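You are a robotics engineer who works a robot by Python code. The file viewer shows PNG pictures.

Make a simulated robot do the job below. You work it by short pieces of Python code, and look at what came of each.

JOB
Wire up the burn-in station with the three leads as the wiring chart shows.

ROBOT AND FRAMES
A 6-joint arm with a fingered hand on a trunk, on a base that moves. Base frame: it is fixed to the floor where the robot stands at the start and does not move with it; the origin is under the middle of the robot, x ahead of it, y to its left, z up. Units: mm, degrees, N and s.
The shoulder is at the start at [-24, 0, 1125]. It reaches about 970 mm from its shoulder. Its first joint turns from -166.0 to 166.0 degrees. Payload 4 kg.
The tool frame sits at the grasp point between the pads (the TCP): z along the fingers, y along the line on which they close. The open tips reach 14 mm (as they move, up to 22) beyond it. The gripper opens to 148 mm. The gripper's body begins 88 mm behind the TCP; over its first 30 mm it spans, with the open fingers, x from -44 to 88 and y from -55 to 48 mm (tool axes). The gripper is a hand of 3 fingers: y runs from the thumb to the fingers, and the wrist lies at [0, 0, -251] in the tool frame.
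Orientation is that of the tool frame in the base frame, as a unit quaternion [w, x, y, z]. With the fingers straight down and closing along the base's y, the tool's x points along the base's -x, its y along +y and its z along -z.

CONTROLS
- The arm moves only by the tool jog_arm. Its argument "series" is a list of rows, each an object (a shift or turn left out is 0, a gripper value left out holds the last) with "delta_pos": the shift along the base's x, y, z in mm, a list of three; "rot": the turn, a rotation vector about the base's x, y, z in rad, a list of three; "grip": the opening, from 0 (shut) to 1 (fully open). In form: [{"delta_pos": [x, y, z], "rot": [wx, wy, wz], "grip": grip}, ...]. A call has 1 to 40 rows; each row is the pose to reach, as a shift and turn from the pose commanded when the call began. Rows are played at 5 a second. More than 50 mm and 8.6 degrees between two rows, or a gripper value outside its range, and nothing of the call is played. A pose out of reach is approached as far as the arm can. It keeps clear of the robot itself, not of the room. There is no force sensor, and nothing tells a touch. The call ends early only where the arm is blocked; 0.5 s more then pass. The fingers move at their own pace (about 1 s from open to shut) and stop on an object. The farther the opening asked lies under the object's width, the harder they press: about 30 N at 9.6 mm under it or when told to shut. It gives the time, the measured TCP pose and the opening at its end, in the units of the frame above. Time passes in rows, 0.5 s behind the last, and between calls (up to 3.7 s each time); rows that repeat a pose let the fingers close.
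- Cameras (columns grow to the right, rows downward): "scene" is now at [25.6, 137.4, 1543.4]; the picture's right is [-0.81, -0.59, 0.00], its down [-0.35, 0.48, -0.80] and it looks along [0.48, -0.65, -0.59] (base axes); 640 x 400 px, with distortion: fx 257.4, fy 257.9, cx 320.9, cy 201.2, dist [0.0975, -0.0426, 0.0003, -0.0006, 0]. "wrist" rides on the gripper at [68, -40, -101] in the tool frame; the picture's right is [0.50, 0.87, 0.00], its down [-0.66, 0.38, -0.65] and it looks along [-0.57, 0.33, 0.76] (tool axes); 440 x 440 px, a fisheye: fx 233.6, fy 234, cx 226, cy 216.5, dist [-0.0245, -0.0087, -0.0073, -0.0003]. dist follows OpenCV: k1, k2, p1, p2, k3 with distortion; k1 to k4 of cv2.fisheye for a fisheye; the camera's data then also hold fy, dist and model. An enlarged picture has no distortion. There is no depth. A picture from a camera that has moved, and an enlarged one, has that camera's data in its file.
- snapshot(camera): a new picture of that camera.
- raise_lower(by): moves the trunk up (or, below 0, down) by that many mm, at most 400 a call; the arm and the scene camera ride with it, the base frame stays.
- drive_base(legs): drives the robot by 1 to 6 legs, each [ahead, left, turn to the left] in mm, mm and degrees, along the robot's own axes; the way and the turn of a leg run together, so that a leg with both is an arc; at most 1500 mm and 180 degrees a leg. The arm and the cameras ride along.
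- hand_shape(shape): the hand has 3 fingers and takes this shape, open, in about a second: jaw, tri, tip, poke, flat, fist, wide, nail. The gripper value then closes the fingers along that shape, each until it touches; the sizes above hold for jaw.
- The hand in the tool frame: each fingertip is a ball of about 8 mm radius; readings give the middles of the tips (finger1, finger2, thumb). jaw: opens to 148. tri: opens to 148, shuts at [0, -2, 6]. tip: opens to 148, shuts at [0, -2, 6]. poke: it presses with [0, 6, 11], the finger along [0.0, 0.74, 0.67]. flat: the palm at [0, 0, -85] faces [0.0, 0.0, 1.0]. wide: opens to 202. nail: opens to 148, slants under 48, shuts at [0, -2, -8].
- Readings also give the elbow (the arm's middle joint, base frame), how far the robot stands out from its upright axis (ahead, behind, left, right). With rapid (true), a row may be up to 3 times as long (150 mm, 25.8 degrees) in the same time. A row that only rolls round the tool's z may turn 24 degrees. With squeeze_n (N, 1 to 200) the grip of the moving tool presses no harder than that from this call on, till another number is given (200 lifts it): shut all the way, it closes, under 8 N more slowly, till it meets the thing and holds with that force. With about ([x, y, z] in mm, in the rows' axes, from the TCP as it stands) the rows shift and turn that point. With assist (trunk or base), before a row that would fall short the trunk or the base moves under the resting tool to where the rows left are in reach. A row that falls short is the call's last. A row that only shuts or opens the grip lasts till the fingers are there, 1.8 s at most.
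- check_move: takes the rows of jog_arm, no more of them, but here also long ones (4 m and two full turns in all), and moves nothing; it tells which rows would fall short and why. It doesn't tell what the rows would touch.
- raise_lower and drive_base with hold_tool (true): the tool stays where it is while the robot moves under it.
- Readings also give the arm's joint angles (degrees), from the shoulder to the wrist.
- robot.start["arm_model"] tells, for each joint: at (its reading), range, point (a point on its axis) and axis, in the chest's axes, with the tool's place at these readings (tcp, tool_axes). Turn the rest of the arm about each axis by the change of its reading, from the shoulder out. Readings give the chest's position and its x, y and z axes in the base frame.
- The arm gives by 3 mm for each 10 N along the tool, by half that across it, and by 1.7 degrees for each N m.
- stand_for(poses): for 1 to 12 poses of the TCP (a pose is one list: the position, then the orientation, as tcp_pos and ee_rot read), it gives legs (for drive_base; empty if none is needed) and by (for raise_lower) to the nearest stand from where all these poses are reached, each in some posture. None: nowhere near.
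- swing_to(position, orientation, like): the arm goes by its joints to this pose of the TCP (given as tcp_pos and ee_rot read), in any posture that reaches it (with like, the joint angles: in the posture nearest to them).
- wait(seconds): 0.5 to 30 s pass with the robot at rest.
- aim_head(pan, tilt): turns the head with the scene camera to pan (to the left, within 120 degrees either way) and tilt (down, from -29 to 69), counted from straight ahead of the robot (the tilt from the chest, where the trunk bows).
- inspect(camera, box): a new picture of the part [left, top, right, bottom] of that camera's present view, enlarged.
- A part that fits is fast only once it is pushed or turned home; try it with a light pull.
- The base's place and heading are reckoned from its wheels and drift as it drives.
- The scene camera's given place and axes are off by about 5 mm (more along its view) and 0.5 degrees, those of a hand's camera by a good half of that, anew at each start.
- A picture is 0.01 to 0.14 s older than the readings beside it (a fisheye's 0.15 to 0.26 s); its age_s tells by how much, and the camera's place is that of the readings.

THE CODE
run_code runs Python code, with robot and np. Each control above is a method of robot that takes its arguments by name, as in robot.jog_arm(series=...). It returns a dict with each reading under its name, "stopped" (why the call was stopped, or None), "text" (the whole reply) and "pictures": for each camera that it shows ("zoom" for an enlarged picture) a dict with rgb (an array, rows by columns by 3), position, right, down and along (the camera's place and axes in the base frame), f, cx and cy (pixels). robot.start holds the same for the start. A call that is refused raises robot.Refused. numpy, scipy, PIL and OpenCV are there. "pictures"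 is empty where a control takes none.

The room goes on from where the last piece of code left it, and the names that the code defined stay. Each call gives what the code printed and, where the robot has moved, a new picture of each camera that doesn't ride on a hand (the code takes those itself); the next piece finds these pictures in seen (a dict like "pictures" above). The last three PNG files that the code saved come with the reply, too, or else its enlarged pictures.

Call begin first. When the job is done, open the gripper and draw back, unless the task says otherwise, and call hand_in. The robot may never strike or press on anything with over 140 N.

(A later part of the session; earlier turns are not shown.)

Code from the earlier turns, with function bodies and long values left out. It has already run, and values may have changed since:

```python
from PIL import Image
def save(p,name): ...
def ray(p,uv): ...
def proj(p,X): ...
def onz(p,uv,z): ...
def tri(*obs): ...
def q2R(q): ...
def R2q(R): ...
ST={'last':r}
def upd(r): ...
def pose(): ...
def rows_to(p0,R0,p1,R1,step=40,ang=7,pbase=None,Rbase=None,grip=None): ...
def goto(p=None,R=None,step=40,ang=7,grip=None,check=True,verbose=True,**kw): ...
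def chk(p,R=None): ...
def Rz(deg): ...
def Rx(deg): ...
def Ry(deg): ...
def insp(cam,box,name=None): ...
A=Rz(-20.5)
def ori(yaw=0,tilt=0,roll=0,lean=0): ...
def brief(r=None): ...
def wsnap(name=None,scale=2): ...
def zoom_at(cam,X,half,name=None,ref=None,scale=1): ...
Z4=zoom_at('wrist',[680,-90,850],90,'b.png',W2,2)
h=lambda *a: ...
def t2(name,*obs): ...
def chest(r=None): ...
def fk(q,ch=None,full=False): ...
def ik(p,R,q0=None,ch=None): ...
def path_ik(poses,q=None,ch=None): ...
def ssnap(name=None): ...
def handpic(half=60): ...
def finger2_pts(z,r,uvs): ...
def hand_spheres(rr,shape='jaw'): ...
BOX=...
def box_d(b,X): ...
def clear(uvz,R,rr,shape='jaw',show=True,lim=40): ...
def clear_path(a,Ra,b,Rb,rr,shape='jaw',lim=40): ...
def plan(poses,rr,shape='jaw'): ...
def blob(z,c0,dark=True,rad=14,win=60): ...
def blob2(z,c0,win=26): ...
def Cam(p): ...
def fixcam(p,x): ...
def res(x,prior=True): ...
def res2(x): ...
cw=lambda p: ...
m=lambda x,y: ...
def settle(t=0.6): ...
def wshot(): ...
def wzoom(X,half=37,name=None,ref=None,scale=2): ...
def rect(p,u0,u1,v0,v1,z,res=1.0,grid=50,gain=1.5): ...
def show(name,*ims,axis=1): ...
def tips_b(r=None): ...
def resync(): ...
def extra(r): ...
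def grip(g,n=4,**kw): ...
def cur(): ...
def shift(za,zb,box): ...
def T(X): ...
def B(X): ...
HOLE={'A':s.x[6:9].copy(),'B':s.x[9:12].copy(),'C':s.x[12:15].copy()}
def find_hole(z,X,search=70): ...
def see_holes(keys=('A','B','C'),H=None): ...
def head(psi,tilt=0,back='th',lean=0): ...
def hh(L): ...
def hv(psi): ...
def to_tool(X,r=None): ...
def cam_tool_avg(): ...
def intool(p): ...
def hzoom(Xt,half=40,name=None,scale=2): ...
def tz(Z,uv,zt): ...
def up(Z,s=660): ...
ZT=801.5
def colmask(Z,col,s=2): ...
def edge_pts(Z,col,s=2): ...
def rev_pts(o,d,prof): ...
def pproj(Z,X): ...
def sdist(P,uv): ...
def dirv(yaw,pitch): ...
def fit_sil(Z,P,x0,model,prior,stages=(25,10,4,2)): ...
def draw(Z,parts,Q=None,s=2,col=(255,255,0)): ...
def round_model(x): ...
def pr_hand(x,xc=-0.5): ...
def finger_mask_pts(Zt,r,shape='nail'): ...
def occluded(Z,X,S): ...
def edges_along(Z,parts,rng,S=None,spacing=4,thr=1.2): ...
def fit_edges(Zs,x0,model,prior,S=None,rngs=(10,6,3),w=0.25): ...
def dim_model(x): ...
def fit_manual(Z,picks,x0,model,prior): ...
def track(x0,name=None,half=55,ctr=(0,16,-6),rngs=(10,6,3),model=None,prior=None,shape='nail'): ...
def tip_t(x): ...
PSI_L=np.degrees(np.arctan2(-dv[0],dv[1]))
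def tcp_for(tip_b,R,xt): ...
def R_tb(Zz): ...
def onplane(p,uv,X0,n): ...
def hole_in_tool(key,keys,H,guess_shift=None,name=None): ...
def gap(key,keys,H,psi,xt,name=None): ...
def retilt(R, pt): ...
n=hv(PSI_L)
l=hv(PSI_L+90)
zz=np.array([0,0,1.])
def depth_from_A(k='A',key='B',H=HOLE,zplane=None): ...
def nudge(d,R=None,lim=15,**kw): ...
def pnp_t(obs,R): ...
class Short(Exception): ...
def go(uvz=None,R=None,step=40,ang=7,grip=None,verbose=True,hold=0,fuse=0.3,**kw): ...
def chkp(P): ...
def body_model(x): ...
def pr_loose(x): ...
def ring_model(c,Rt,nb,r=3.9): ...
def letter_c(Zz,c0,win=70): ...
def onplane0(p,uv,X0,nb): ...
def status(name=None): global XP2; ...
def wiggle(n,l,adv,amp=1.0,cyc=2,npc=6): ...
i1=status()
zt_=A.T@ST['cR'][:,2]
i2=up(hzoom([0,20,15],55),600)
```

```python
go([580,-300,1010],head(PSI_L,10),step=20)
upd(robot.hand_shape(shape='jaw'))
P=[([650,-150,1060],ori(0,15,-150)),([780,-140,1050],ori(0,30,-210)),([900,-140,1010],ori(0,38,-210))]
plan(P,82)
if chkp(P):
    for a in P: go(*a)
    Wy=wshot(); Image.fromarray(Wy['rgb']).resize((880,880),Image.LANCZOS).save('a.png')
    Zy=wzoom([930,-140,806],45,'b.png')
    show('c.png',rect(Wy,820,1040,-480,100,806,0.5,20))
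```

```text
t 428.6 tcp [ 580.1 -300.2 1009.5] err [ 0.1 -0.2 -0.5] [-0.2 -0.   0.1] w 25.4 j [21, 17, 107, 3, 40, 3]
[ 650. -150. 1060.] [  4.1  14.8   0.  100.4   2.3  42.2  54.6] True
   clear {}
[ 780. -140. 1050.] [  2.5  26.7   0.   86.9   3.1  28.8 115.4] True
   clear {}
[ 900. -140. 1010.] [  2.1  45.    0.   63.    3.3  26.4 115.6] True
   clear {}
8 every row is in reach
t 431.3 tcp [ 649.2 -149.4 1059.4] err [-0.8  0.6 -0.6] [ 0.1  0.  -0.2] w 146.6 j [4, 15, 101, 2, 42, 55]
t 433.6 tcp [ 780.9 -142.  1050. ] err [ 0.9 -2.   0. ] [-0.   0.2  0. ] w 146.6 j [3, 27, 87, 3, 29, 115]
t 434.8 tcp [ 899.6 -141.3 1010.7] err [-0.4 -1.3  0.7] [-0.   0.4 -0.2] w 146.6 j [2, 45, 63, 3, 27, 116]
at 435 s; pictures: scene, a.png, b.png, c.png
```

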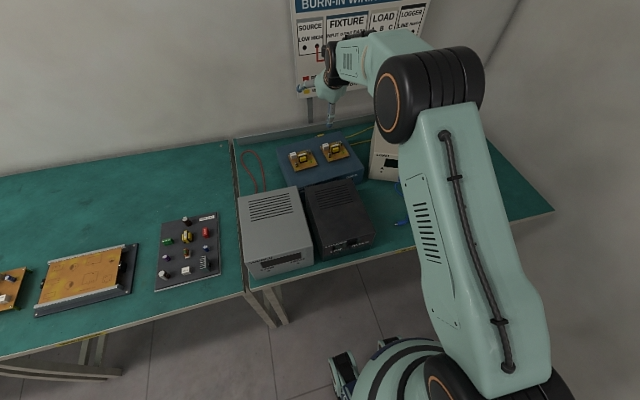

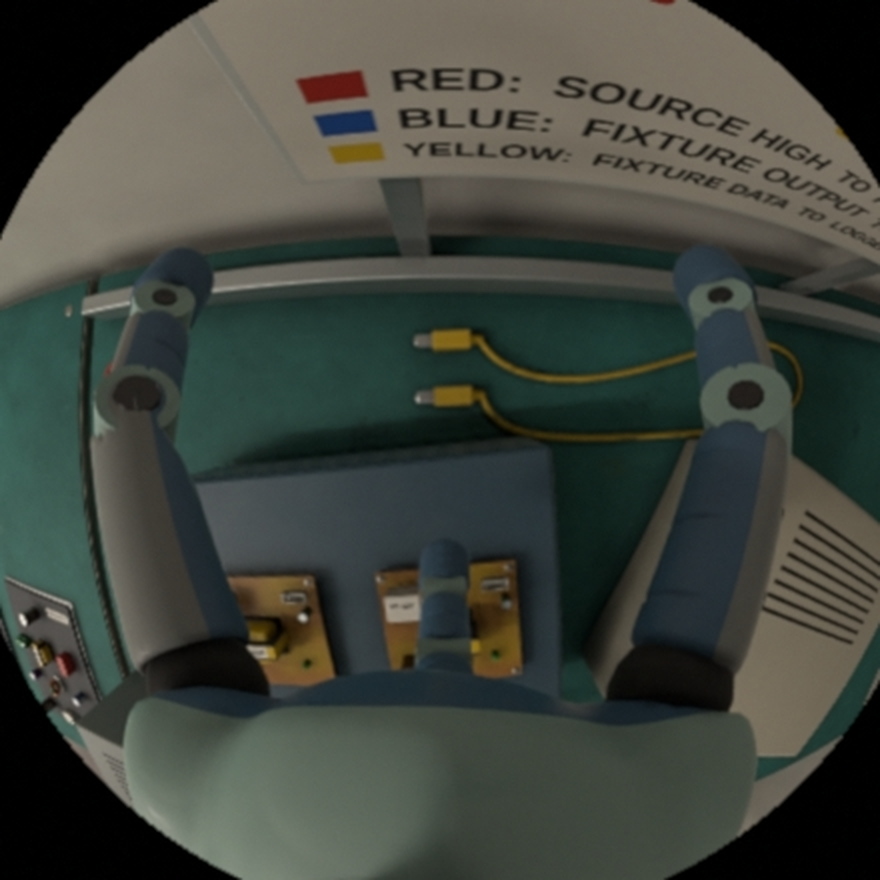

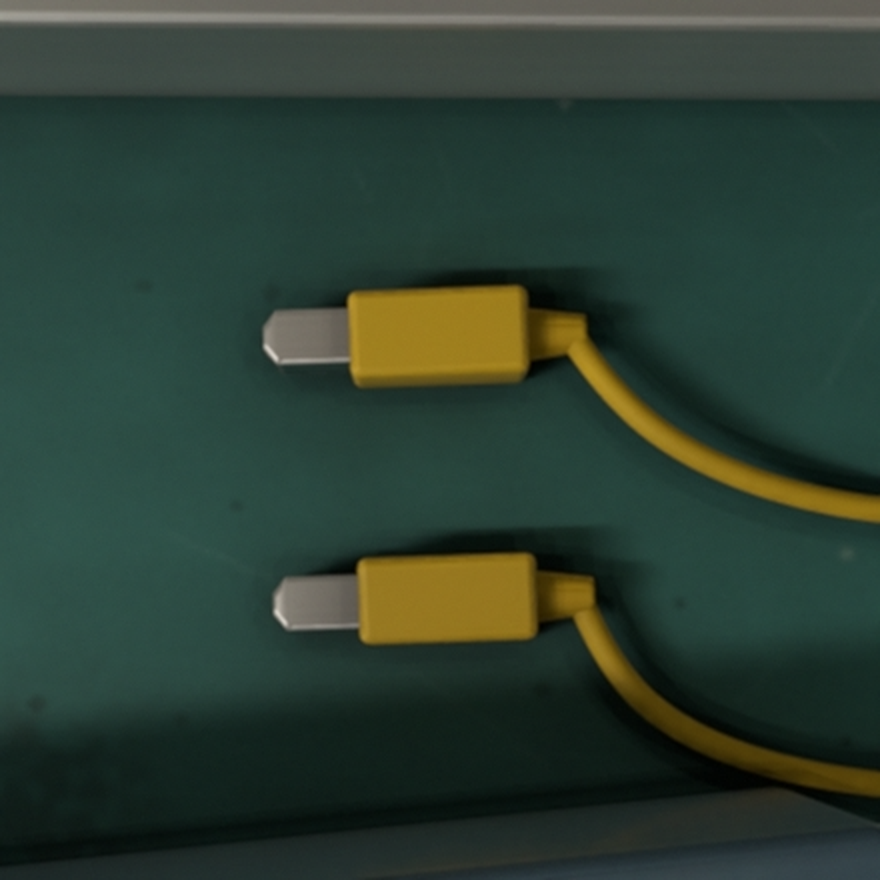

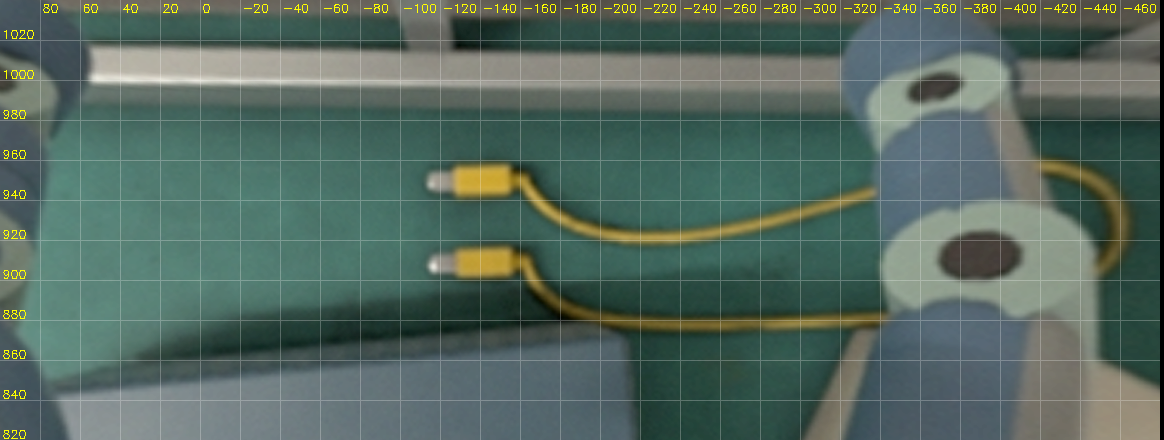

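```python
P=[([860,-20,1000],ori(-15,35,-150))]
plan(P,82)
if chkp(P):
    go(*P[0]); Wy2=wshot(); Image.fromarray(Wy2['rgb']).resize((880,880),Image.LANCZOS).save('a.png')
    Zy2=wzoom([930,-140,806],37,'b.png')
    Zy3=wzoom([1000,-110,900],100,'c.png')
```

```text
[ 860.  -20. 1000.] [-12.4  43.5   0.   66.8 -30.8  34.1 108.4] True
   clear {}
3 every row is in reach
t 437.2 tcp [860.3 -18.8 999.9] err [ 0.3  1.2 -0.1] [ 0.1 -0.1  0.1] w 146.6 j [-13, 43, 67, -31, 34, 109]
at 438 s; pictures: scene, a.png, b.png, c.png
```

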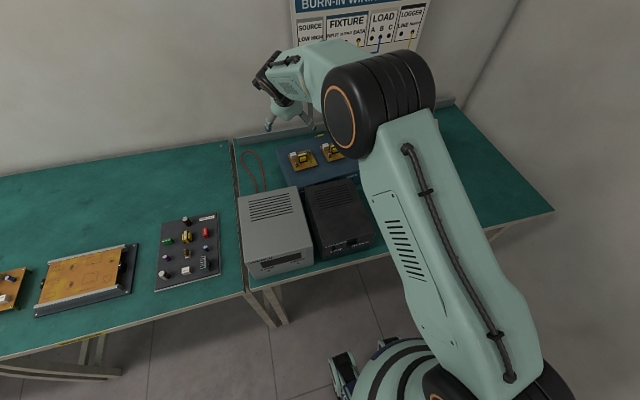

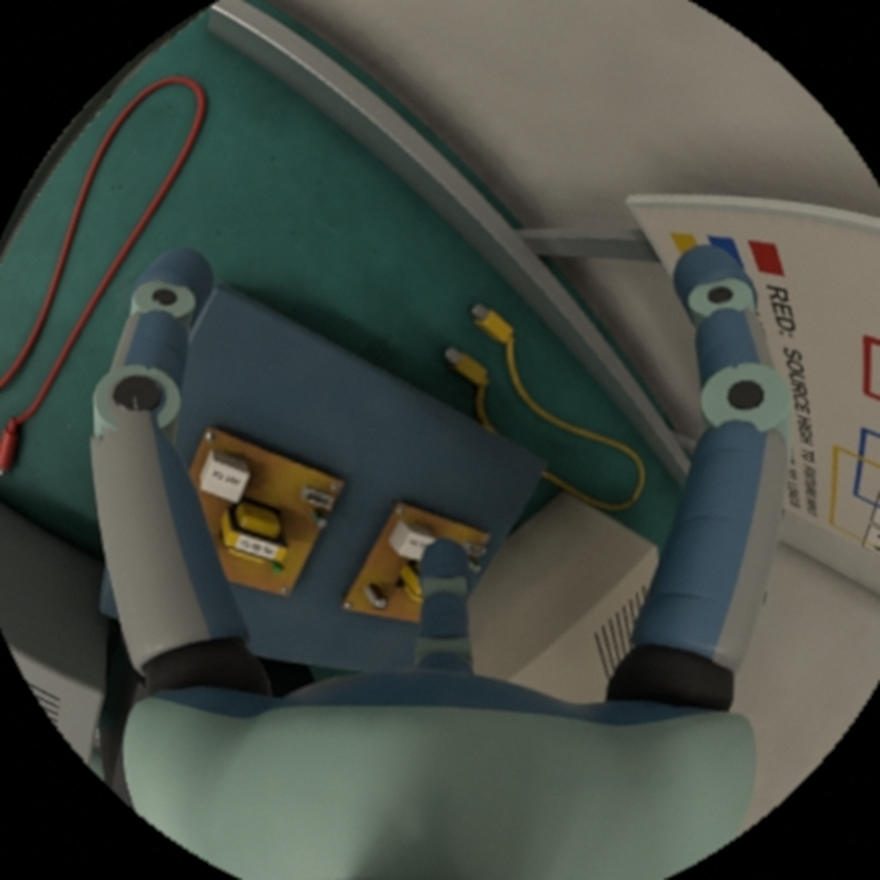

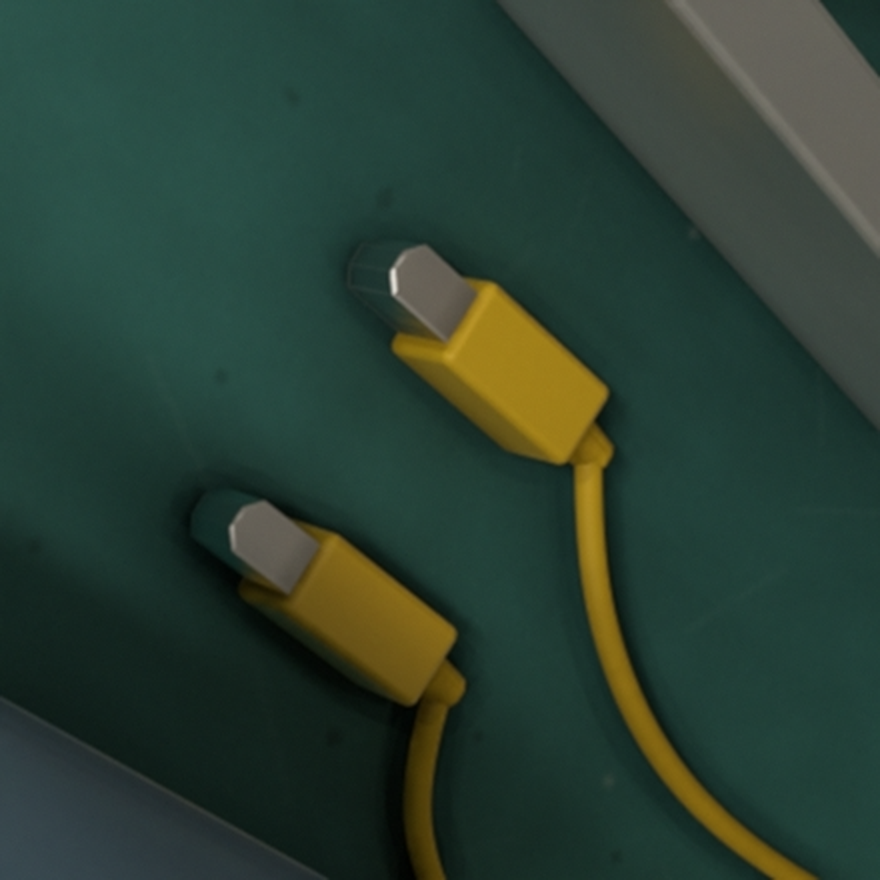

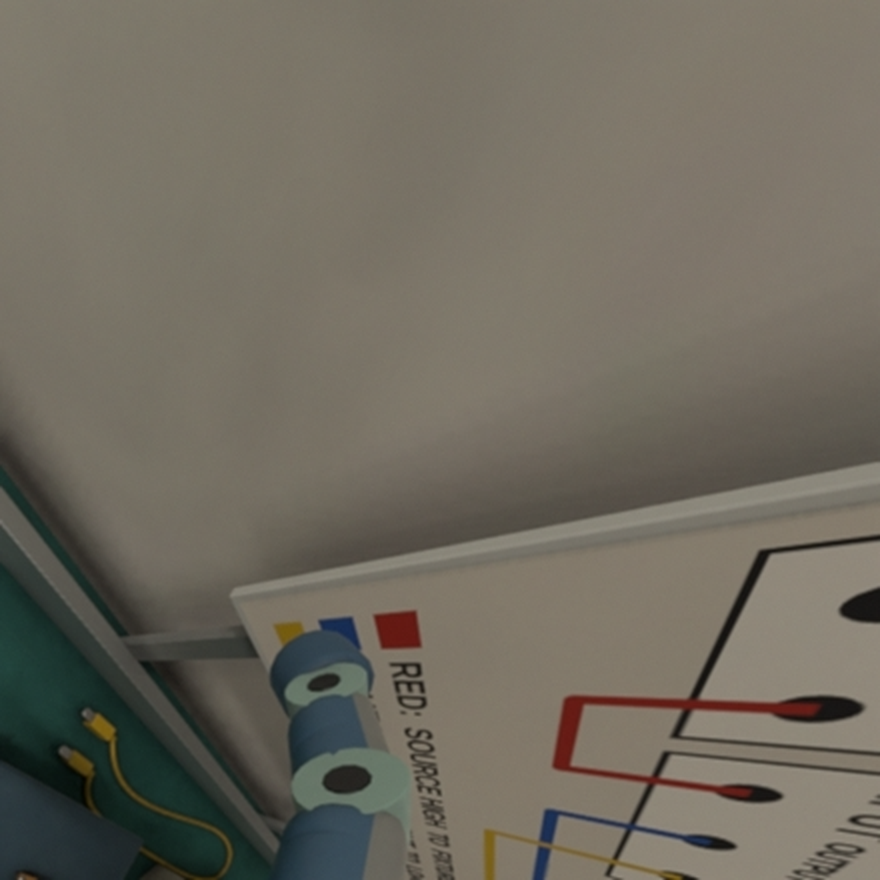

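```python
t2('chart LL',(Wy,h(303,181)),(Wy2,h(627,200))); t2('red sq',(Wy,h(333,86)),(Wy2,h(765,258)))
for nm,a,b in [('Y1 front far',(349,292),(492,281)),('Y1 rear far',(527,286),(611,392)),('Y1 rear near',(529,374),(565,465)),('Y1 front near',(353,378),(450,362)),('spot',(564,104),(693,233)),('spot2',(846,553),(609,780)),('spot3',(143,286),(292,96)),('metal near',(349,362),(447,343)),('metal far',(348,309),(476,293))]:
    t2(nm,(Zy,h(*a)),(Zy2,h(*b)))
print('rail foot',T(onz(Zy,hh([(0,96),(880,99)]),ZT)),T(onz(Zy2,hh([(495,0),(880,430)]),ZT)))
for z in (830,840,850): print(z,'rail top',T(onz(Zy,hh([(0,20),(880,20)]),z))[:,0],T(onz(Zy2,hh([(672,0),(880,250)]),z))[:,0])
print('Y1 bottom',T(onz(Zy2,hh([(392,348),(505,452)]),ZT)))
nf=hv(6.0); zq=cw(Z4); print('DATA',onplane(zq,hh([(212,537),(248,533),(242,543),(204,546)]),np.array([675,-174.4,845]),nf))
```

```text
chart LL [1007.5  -73.3  951.6] [0.2, 0.2]
red sq [1004.5 -104.9 1023.1] [0.7, 0.7]
Y1 front far [ 953.8 -128.6  816.8] [0.1, 0.1]
Y1 rear far [ 954.5 -155.2  816.5] [0.1, 0.1]
Y1 rear near [ 941.9 -155.2  816.9] [0.4, 0.4]
Y1 front near [ 941.1 -129.   818.5] [0.2, 0.2]
spot [ 984.8 -161.6  802.7] [0.0, 0.0]
spot2 [ 915.  -205.4  802.5] [0.1, 0.1]
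spot3 [957.4 -95.9 802.8] [0.0, 0.0]
metal near [ 943.6 -128.4  816.2] [0.0, 0.0]
metal far [ 951.6 -128.3  815.5] [0.1, 0.1]
rail foot [[ 987.2  -73.9  801.5]
 [ 985.4 -210.8  801.5]] [[ 987.1 -113.9  801.5]
 [ 985.8 -213.6  801.5]]
830 rail top [990.5 989.3] [992.2 991.4]
840 rail top [987.6 986.5] [987.2 986.5]
850 rail top [984.7 983.6] [982.3 981.6]
Y1 bottom [[ 942.2 -130.4  801.5]
 [ 942.2 -155.9  801.5]]
DATA [[ 675.5 -179.1  839.6]
 [ 674.1 -166.   839.8]
 [ 674.  -165.3  850. ]
 [ 675.5 -179.1  848.5]]
at 438 s; pictures: none, as the robot has not moved
```

```python
BOX['rail']=dict(c=[997,-300],yaw=-0.6,size=[21,950],top=841)
BOX['chart']=dict(c=[1012,-260],yaw=-0.6,size=[15,380],top=1300,bot=950)
BOX['wall']=dict(c=[1130,-300],yaw=0,size=[200,3000],top=3000)
BOX['fixture']=dict(c=[765,-83],yaw=6,size=[190,252],top=882)
FIX0=dict(BOX['fixture'])
P=[([700,-100,1060],ori(0,15,-120)),([560,-150,1060],head(0,0))]
plan(P,82); chkp(P)
for a in P: go(*a)
print(T([*ST['last']['robot x, y, heading'][:2],0]))
r=upd(robot.drive_base(legs=[[140,-50,0]])); resync(); print(r['text']); print(T([*r['robot x, y, heading'][:2],0]))
```

```text
[ 700. -100. 1060.] [-1.9 21.7  0.  89.3 -1.  46.5 32.5] True
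   clear {}
[ 560. -150. 1060.] [  4.3  10.8   0.  105.    0.7  56.6  -4.6] True
   clear {}
5 every row is in reach
t 439.5 tcp [ 698.6 -100.8 1059.7] err [-1.4 -0.8 -0.3] [ 0.2 -0.2  0.3] w 146.6 j [-2, 21, 90, 0, 46, 32]
t 441.1 tcp [ 560.6 -149.2 1060.5] err [0.6 0.8 0.5] [ 0.   0.  -0.3] w 146.6 j [4, 11, 105, 1, 57, -4]
[ 125.  -118.9    0. ]
clock: 442.9
tcp_pos: [583.0, -433.5, 1059.8]
ee_rot: [0.0, 0.82, 0.572, 0.0]
width: 146.6
shape: jaw
fingertips: [[71.1, 40.8, 6.1], [-71.1, 40.7, 6.3], [0.0, -81.4, 6.4]]
joint angles: [4.4, 10.8, 0.0, 105.0, 0.7, 56.8, -4.8]
elbow: [304.2, -304.3, 1467.4]
trunk travel left (down, up): [-275.0, 42.0]
robot x, y, heading: [182.5, -248.0, -20.1]
stands out: [490.0, 278.0, 350.0, 260.0]
chest position: [133.0, -231.3, 1130.2]
chest axes: [[0.9296, -0.3441, -0.1319], [0.3472, 0.9378, -0.0001], [0.1238, -0.0457, 0.9913]]
head pan, tilt: [-15.0, 55.1]
[ 258.7 -165.7    0. ]
at 443 s; pictures: scene
```

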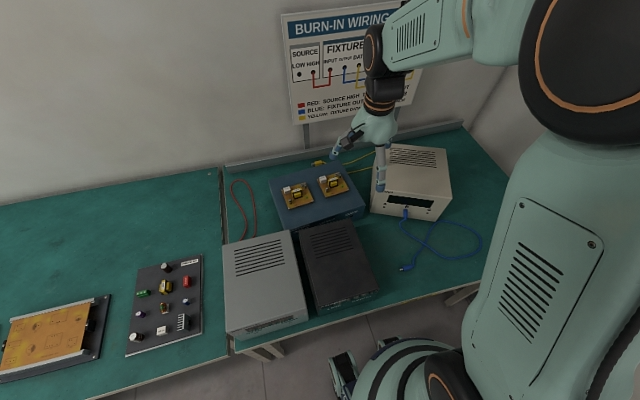

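```python
P=[([800,-150,1020],head(0,10)),([920,-142,930],head(0,10))]
plan(P,40); 
if chkp(P):
    go(*P[0],grip=0.45); go(*P[1],step=20)
    Wy=wshot(); Image.fromarray(Wy['rgb']).resize((880,880),Image.LANCZOS).save('a.png')
    Zy=wzoom([930,-140,812],45,'b.png')
    show('c.png',rect(Zy,870,1000,-210,-70,817.3,0.2,10))
```

```text
[ 800. -150. 1020.] [-1.8 21.7  0.  95.9 -0.8 44.9  2.5] True
   clear {}
[ 920. -142.  930.] [-2.1 45.9  0.  66.9 -0.9 49.6  2.8] True
   clear {'fixture': (28.9, 'th.2'), 'pcbs': (37.7, 'th.2')}
4 every row is in reach
t 444.0 tcp [ 801.6 -150.3 1020. ] err [ 1.6 -0.3  0. ] [-0.1  0.6 -0.1] w 98.6 j [-2, 22, 95, -1, 46, 3]
t 446.4 tcp [ 921.  -142.6  929.4] err [ 1.  -0.6 -0.6] [-0.1  0.2 -0.1] w 65.5 j [-2, 46, 67, -1, 50, 3]
at 447 s; pictures: scene, a.png, b.png, c.png
```

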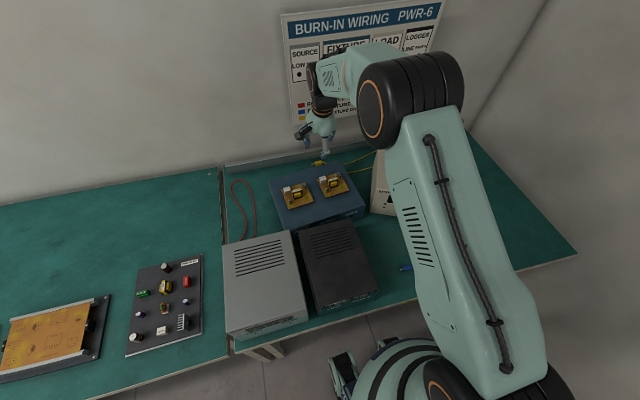

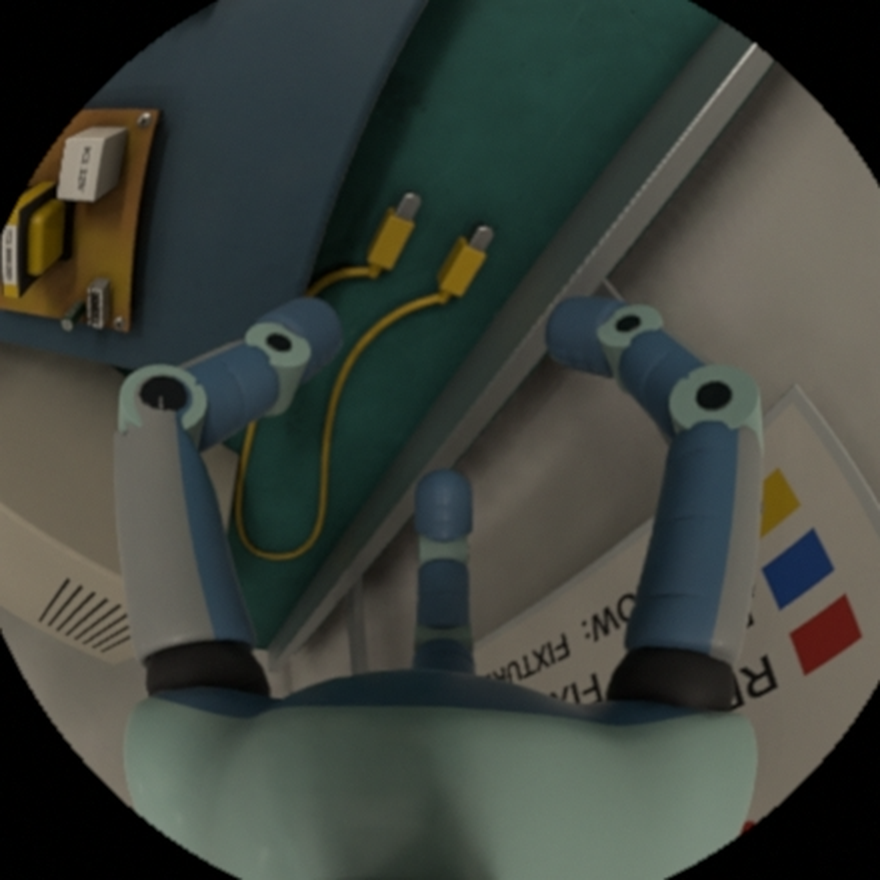

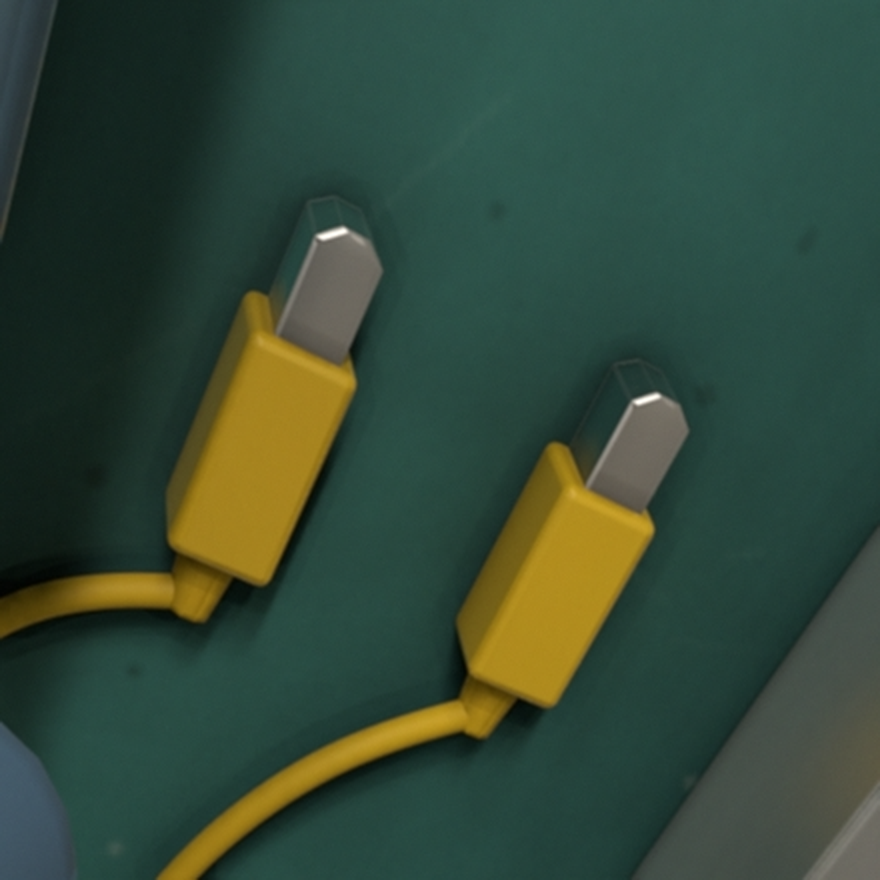

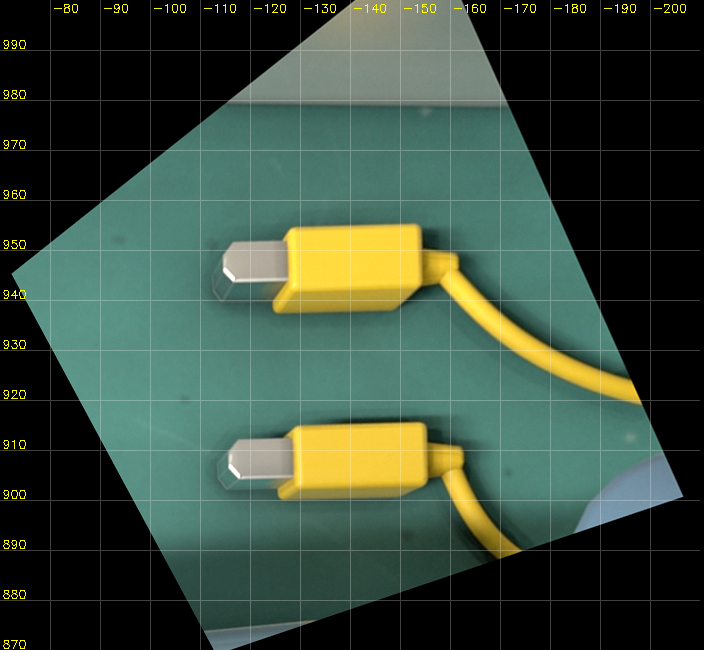

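```python
Ry1=head(1.5,3.5)
tg=np.array([953.3,-140.5,817.5])
clear(tg,Ry1,23); 
go([tg[0]-2,tg[1],860],Ry1,grip=0.2,step=15,hold=3)
go([tg[0],tg[1],835],step=6,hold=1); settle(); i1=up(hzoom([0,0,15],60),660)
r=go([tg[0],tg[1],822],step=3,fuse=0,hold=1); print(r['fingertips']); settle(); i2=up(hzoom([0,0,10],60),660)
show('a.png',i1,i2)
```

```text
{'fixture': (26.4, 'th.0'), 'rail': (4.3, 'f2.1'), 'wall': (33.8, 'palm'), 'table': (-0.7, 'th.2'), 'chart': (9.6, 'wrist')}
t 449.1 tcp [ 949.7 -141.9  861. ] err [-1.6 -1.4  1. ] [-0.  -0.3 -0.1] w 29.1 j [-2, 63, 43, 0, 62, 1]
t 450.5 tcp [ 953.5 -139.1  833.6] err [ 0.2  1.4 -1.4] [-0. -0. -0.] w 29.1 j [-2, 66, 40, 0, 62, 1]
t 452.4 tcp [ 954.3 -140.9  822.7] err [ 1.  -0.4  0.7] [ 0.  -0.2 -0. ] w 29.1 j [-2, 68, 40, 0, 61, 1]
[[20.3, 10.9, 5.9], [-19.5, 11.7, 5.9], [0.2, -21.7, 6.6]]
at 453 s; pictures: scene, a.png
```

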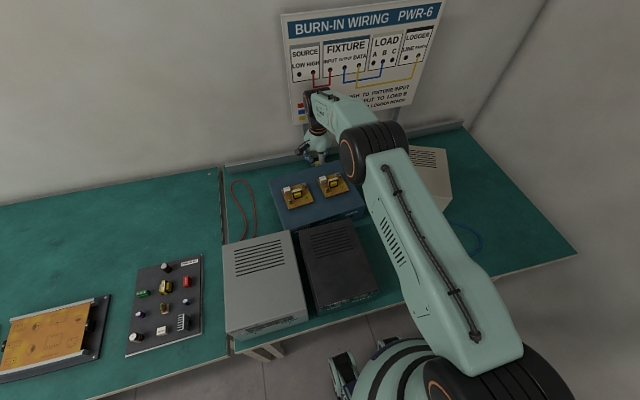

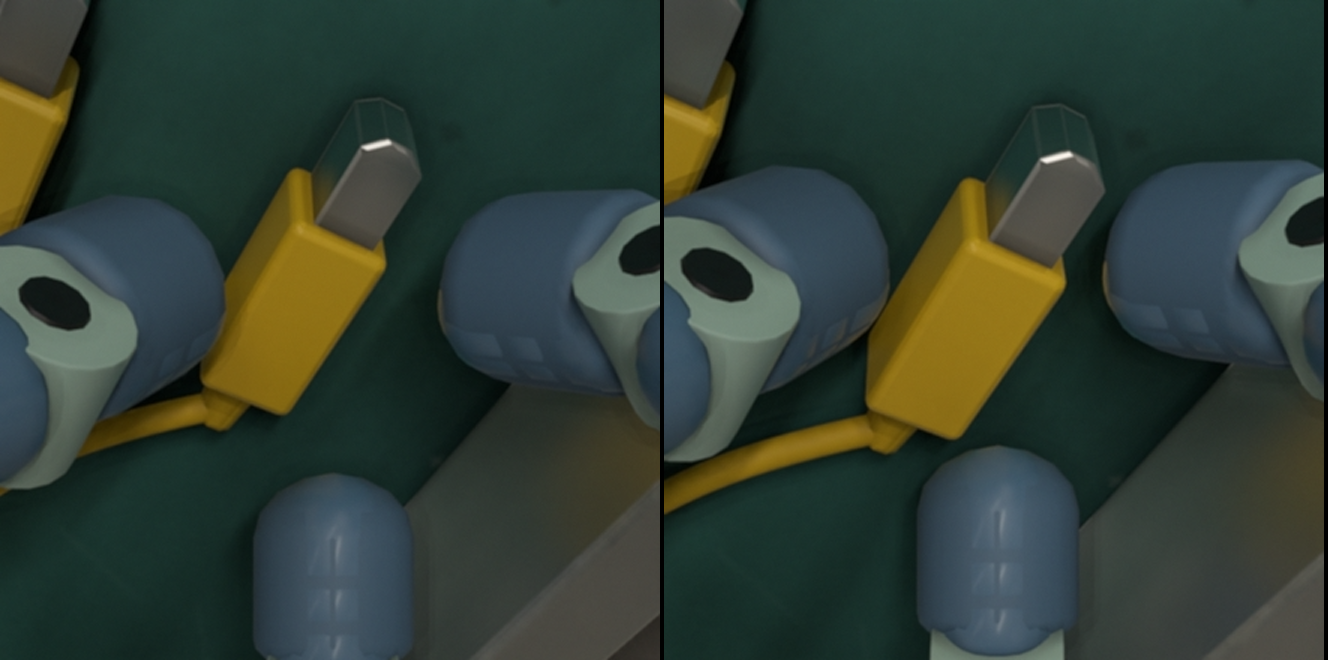

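```python
r=go([tg[0]-0.5,tg[1],816.5],step=3,fuse=0,hold=1); print(r['fingertips'])
r=grip(0,6,squeeze_n=6)
settle(); i1=up(hzoom([0,0,6],60),660)
r=go([tg[0]-3,tg[1],835],step=5,fuse=0,hold=1); print(r['fingertips'])
settle(); i2=up(hzoom([0,0,6],60),660)
show('a.png',i1,i2)
```

```text
t 453.7 tcp [ 953.2 -139.9  816.3] err [ 0.4  0.6 -0.2] [-0.1 -0.1 -0. ] w 29.2 j [-2, 68, 40, 0, 61, 1]
[[20.3, 10.9, 5.9], [-19.5, 11.7, 5.9], [0.2, -21.7, 6.6]]
w 17.9 [[14.1, 8.4, 4.9], [-13.3, 8.6, 4.5], [0.1, -15.9, 6.0]] tcp [ 953.4 -140.3  816.2]
t 457.5 tcp [ 949.6 -141.7  834.9] err [-0.7 -1.2 -0.1] [ 0.  -0.2 -0. ] w 17.4 j [-2, 65, 43, 0, 61, 1]
[[14.1, 8.4, 4.9], [-13.3, 8.6, 4.5], [0.1, -15.9, 6.0]]
at 458 s; pictures: scene, a.png
```

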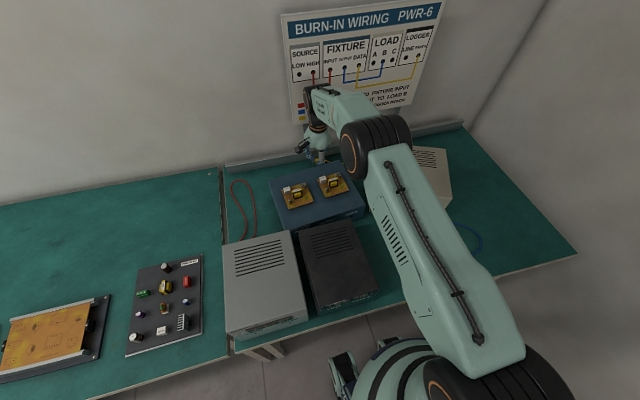

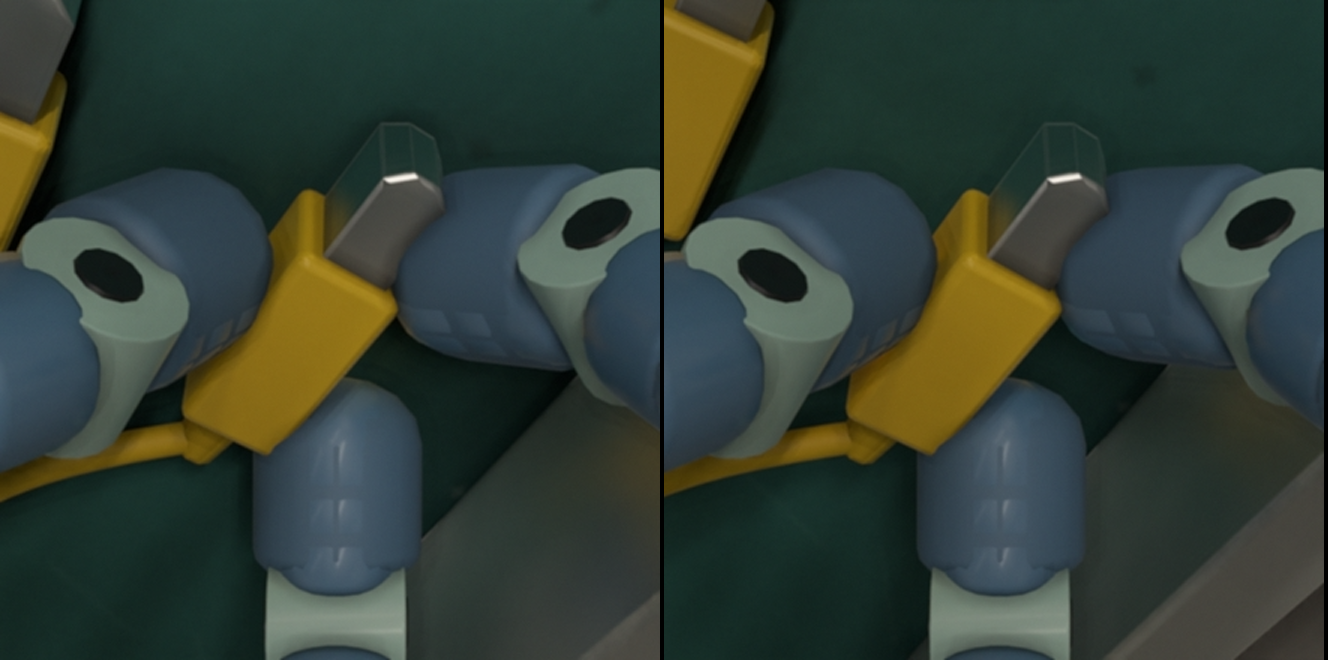

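```python
P=[([935,-150,900],head(1.5,5)),([890,-240,985],head(1.5,5)),([725,-440,985],head(0,0)),([720,-440,955],head(0,0))]
plan(P,16)
if chkp(P):
    for a in P: go(*a,step=12)
    Wl=wshot(); Image.fromarray(Wl['rgb']).resize((880,880),Image.LANCZOS).save('a.png')
    z=insp('scene',[290,110,490,240]); Image.fromarray(up(z,1100)).save('b.png')
```

```text
[ 935. -150.  900.] [-1.3 54.5  0.  54.  -0.2 58.9  0. ] True
   clear {'fixture': (22.6, 'th.0'), 'rail': (13.9, 'f2.1'), 'wall': (37.9, 'palm'), 'table': (17.2, 'th.2'), 'chart': (14.3, 'wrist')}
[ 890. -240.  985.] [ 7.  40.9  0.  66.5  1.9 60.2 -9.1] True
   clear {'fixture': (34.2, 'th.1'), 'chart': (30.4, 'palm')}
[ 725. -440.  985.] [ 30.4  30.1   0.   88.5   4.7  55.  -32.7] True
   clear {}
[ 720. -440.  955.] [ 30.4  31.9   0.   90.9   5.   50.8 -33.2] True
   clear {'load': (13.7, 'f1.2')}
7 every row is in reach
t 459.7 tcp [ 933.7 -150.3  901.8] err [-1.3 -0.3  1.8] [ 0.1 -0.2  0.1] w 17.4 j [-1, 54, 54, 0, 59, 0]
t 462.3 tcp [ 890.  -240.7  985.4] err [-0.  -0.7  0.4] [ 0.1 -0.2  0.1] w 17.4 j [7, 41, 66, 2, 60, -9]
t 467.2 tcp [ 725.7 -438.1  983.8] err [ 0.7  1.9 -1.2] [-0.2  0.1 -0.1] w 17.4 j [30, 30, 88, 4, 55, -32]
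t 468.2 tcp [ 722.  -439.4  953.6] err [ 2.   0.6 -1.4] [-0.2  0.1 -0.1] w 17.4 j [30, 32, 91, 5, 51, -32]
at 469 s; pictures: scene, a.png, b.png
```

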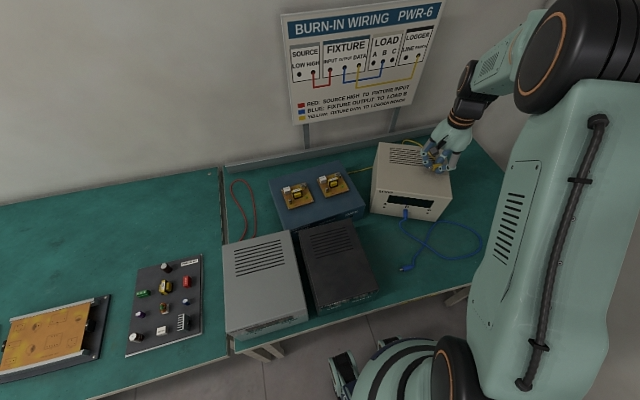

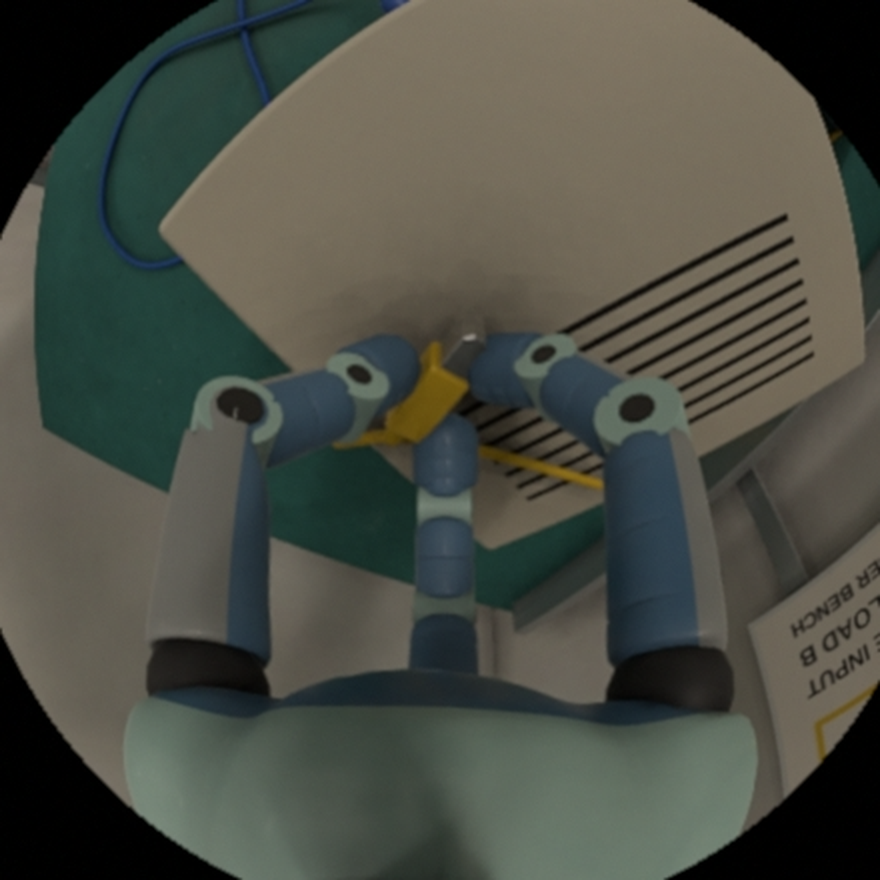

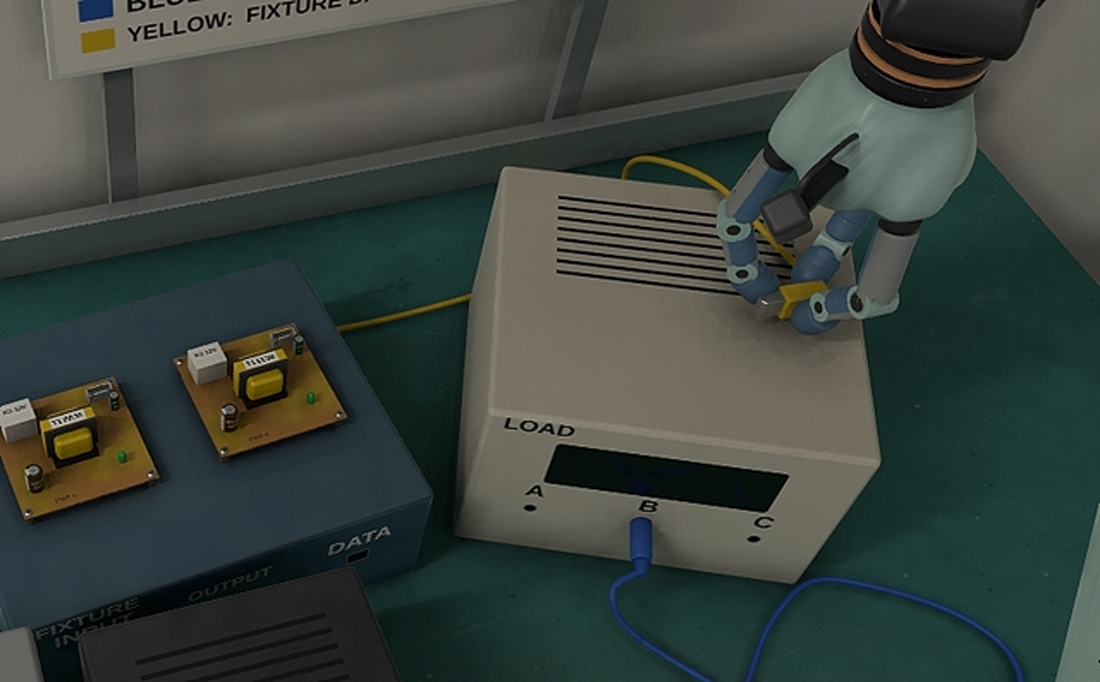

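```python
print(onplane(Wl,hh([(160,231),(817,97)]),HOLE['B'],hv(PSI_L)))
for z in (924,928,932): print(T(onz(Wl,hh([(160,231),(817,97),(864,357),(490,548)]),z)).round(0).tolist())
go([700,-410,950],head(0,3.5),step=8,hold=1)
for z in (946,943,941):
    r=go([700,-410,z],step=3,fuse=0,hold=1); print(r['fingertips'])
    if T(r['tcp_pos'])[2]-z>2.0: break
settle(); i1=up(hzoom([0,0,6],60),660); show('a.png',i1)
```

```text
[[ 603.  -448.7  909.5]
 [ 605.9 -442.5 1172.8]]
[[611.0, -441.0, 924.0], [774.0, -276.0, 924.0], [887.0, -333.0, 924.0], [795.0, -528.0, 924.0]]
[[613.0, -439.0, 928.0], [771.0, -278.0, 928.0], [881.0, -334.0, 928.0], [792.0, -524.0, 928.0]]
[[615.0, -436.0, 932.0], [768.0, -281.0, 932.0], [875.0, -335.0, 932.0], [789.0, -519.0, 932.0]]
t 470.3 tcp [ 699.8 -411.3  950.2] err [-0.2 -1.3  0.2] [-0.   0.3  0.1] w 17.4 j [29, 27, 102, 8, 43, -35]
t 471.1 tcp [ 699.9 -410.1  945.4] err [-0.1 -0.1 -0.6] [-0.   0.2  0.1] w 17.4 j [29, 27, 102, 8, 42, -35]
[[14.1, 8.4, 4.9], [-13.3, 8.6, 4.5], [0.1, -15.9, 6.0]]
t 471.9 tcp [ 700.  -410.1  945.4] err [-0.  -0.1  2.4] [-0.   0.2  0.1] w 17.7 j [29, 27, 102, 8, 42, -35]
[[14.1, 8.4, 4.9], [-13.3, 8.6, 4.5], [0.1, -15.9, 6.0]]
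at 473 s; pictures: scene, a.png
```

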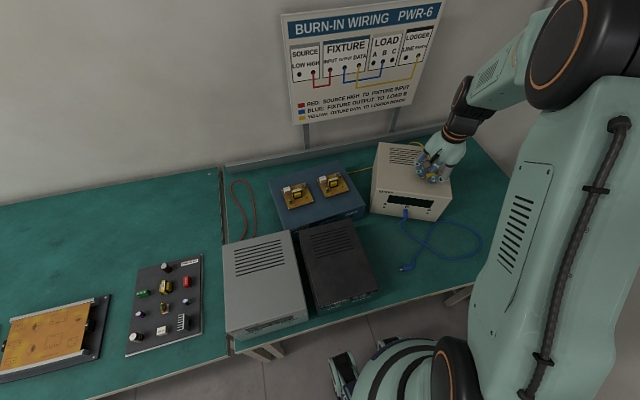

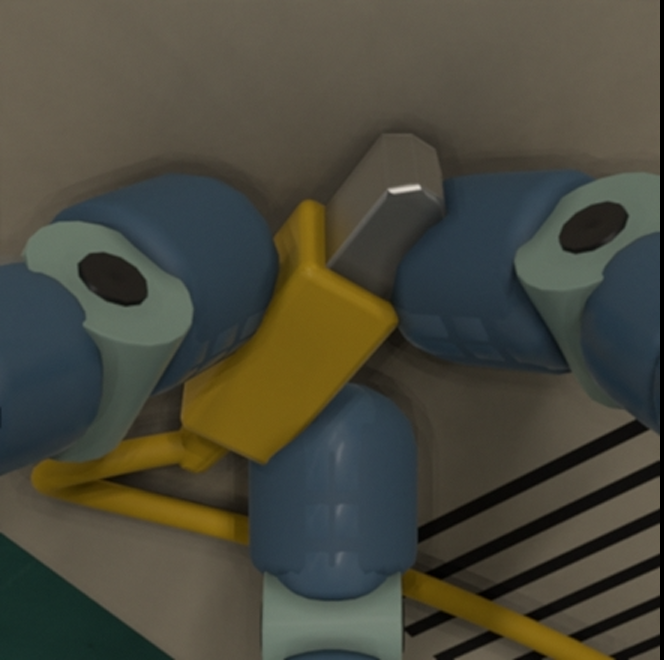

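```python
BOX['load']=dict(c=[745,-387],yaw=-25.5,size=[200,205],top=931); ZL=931.
go([700,-410,945.5],step=3,fuse=0)
grip(0.2,4)
go([700,-410,975],step=6,hold=1)
go([690,-400,1020],step=15,grip=0.6,hold=2)
Wl=wshot(); Image.fromarray(Wl['rgb']).resize((880,880),Image.LANCZOS).save('a.png')
show('b.png',rect(Wl,620,900,-530,-250,ZL+8,0.4,20))
```

```text
t 473.2 tcp [ 699.9 -410.   945.6] err [-0.1  0.   0.1] [0.1 0.1 0. ] w 18.5 j [29, 27, 102, 8, 42, -35]
w 28.4 [[18.5, 10.7, 5.9], [-16.8, 9.7, 5.1], [-0.2, -20.2, 5.0]] tcp [ 700.  -410.1  945.6]
t 476.1 tcp [ 699.7 -410.4  975.9] err [-0.3 -0.4  0.9] [0.1 0.1 0. ] w 28.4 j [30, 24, 100, 8, 46, -34]
t 477.4 tcp [ 690.5 -399.3 1021. ] err [0.5 0.7 1. ] [0.1 0.1 0. ] w 89.1 j [29, 19, 101, 7, 51, -33]
at 478 s; pictures: scene, a.png, b.png
```

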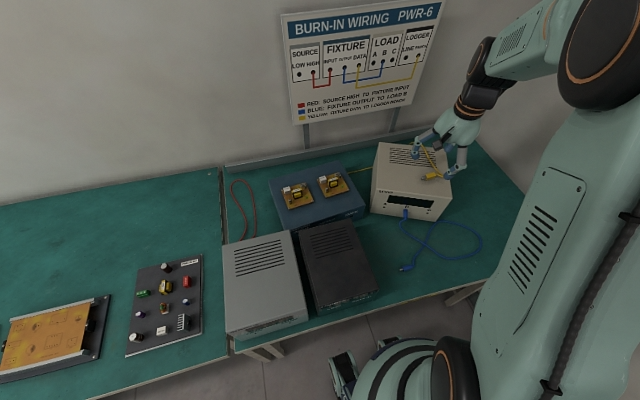

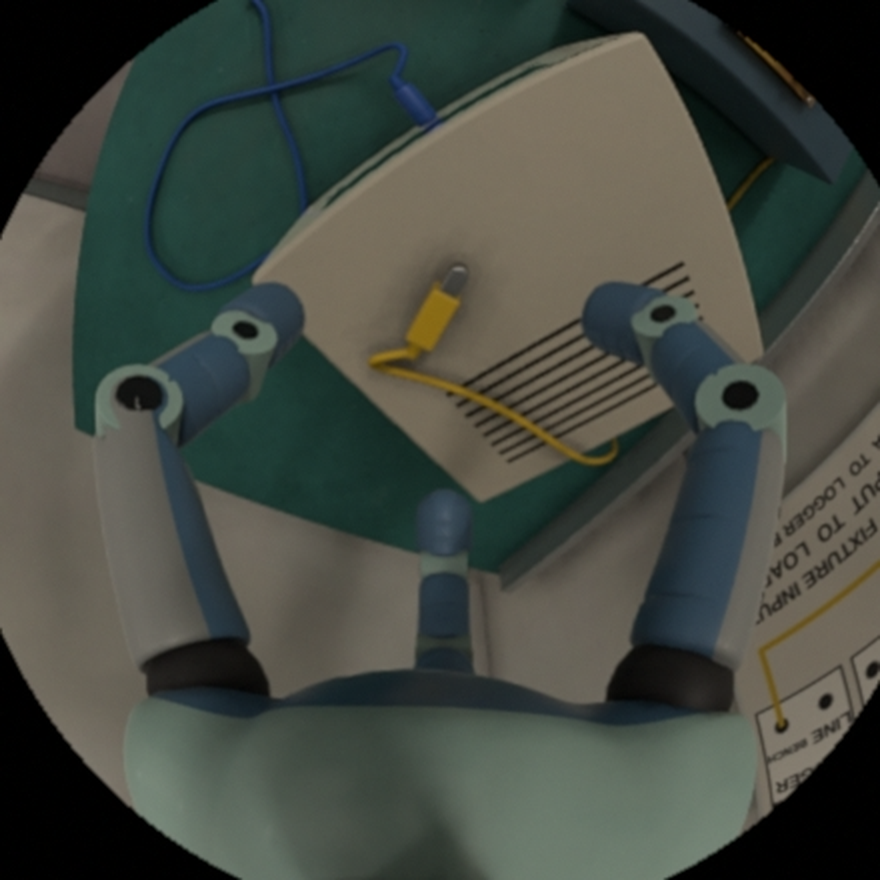

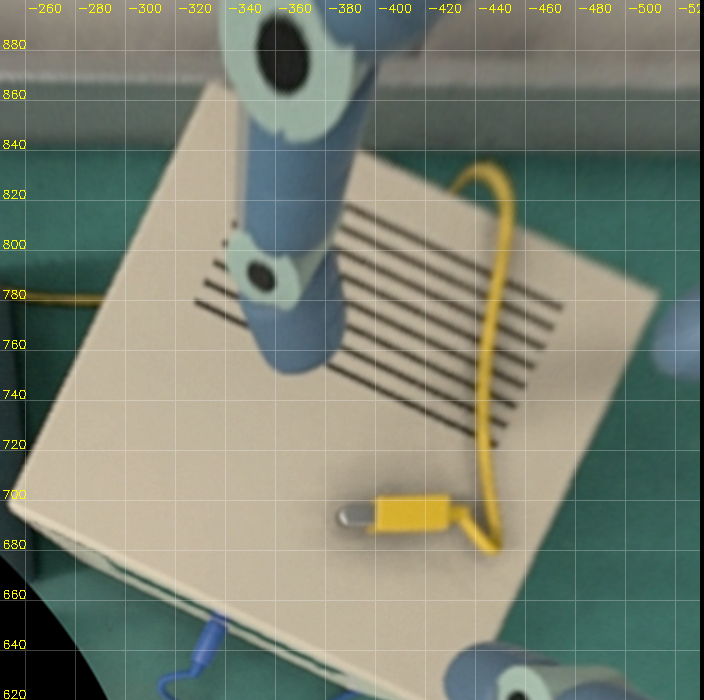

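```python
Ry2=head(181.3+3,5,'f1')
P=[([800,-250,1030],head(184,-5,'f1')),([905,-142,930],head(184,0,'f1'))]
plan(P,30)
if chkp(P):
    go(*P[0],grip=0.45); go(*P[1],step=20)
    Wy=wshot(); Image.fromarray(Wy['rgb']).resize((880,880),Image.LANCZOS).save('a.png')
    Zy=wzoom([900,-140,812],60)
    show('c.png',rect(Zy,850,960,-210,-80,817.3,0.25,10),rect(Zy,850,960,-210,-80,ZT+0.5,0.25,10),rect(Wy,850,960,-210,-80,882,0.25,10))
```

```text
[ 800. -250. 1030.] [ 9.5 24.5  0.  88.7  2.9 54.5 45.3] True
   clear {}
[ 905. -142.  930.] [-2.  50.6  0.  56.6 -0.3 65.2 58.3] True
   clear {'fixture': (38.2, 'f2.2')}
6 every row is in reach
t 480.3 tcp [ 798.9 -250.7 1030.6] err [-1.1 -0.7  0.6] [-0.2  0.2 -0.3] w 67.5 j [9, 24, 88, 3, 55, 46]
t 482.7 tcp [ 903.6 -140.2  929.4] err [-1.4  1.8 -0.6] [-0.  -0.2  0.2] w 67.5 j [-2, 50, 57, 0, 65, 58]
at 483 s; pictures: scene, a.png, c.png
```

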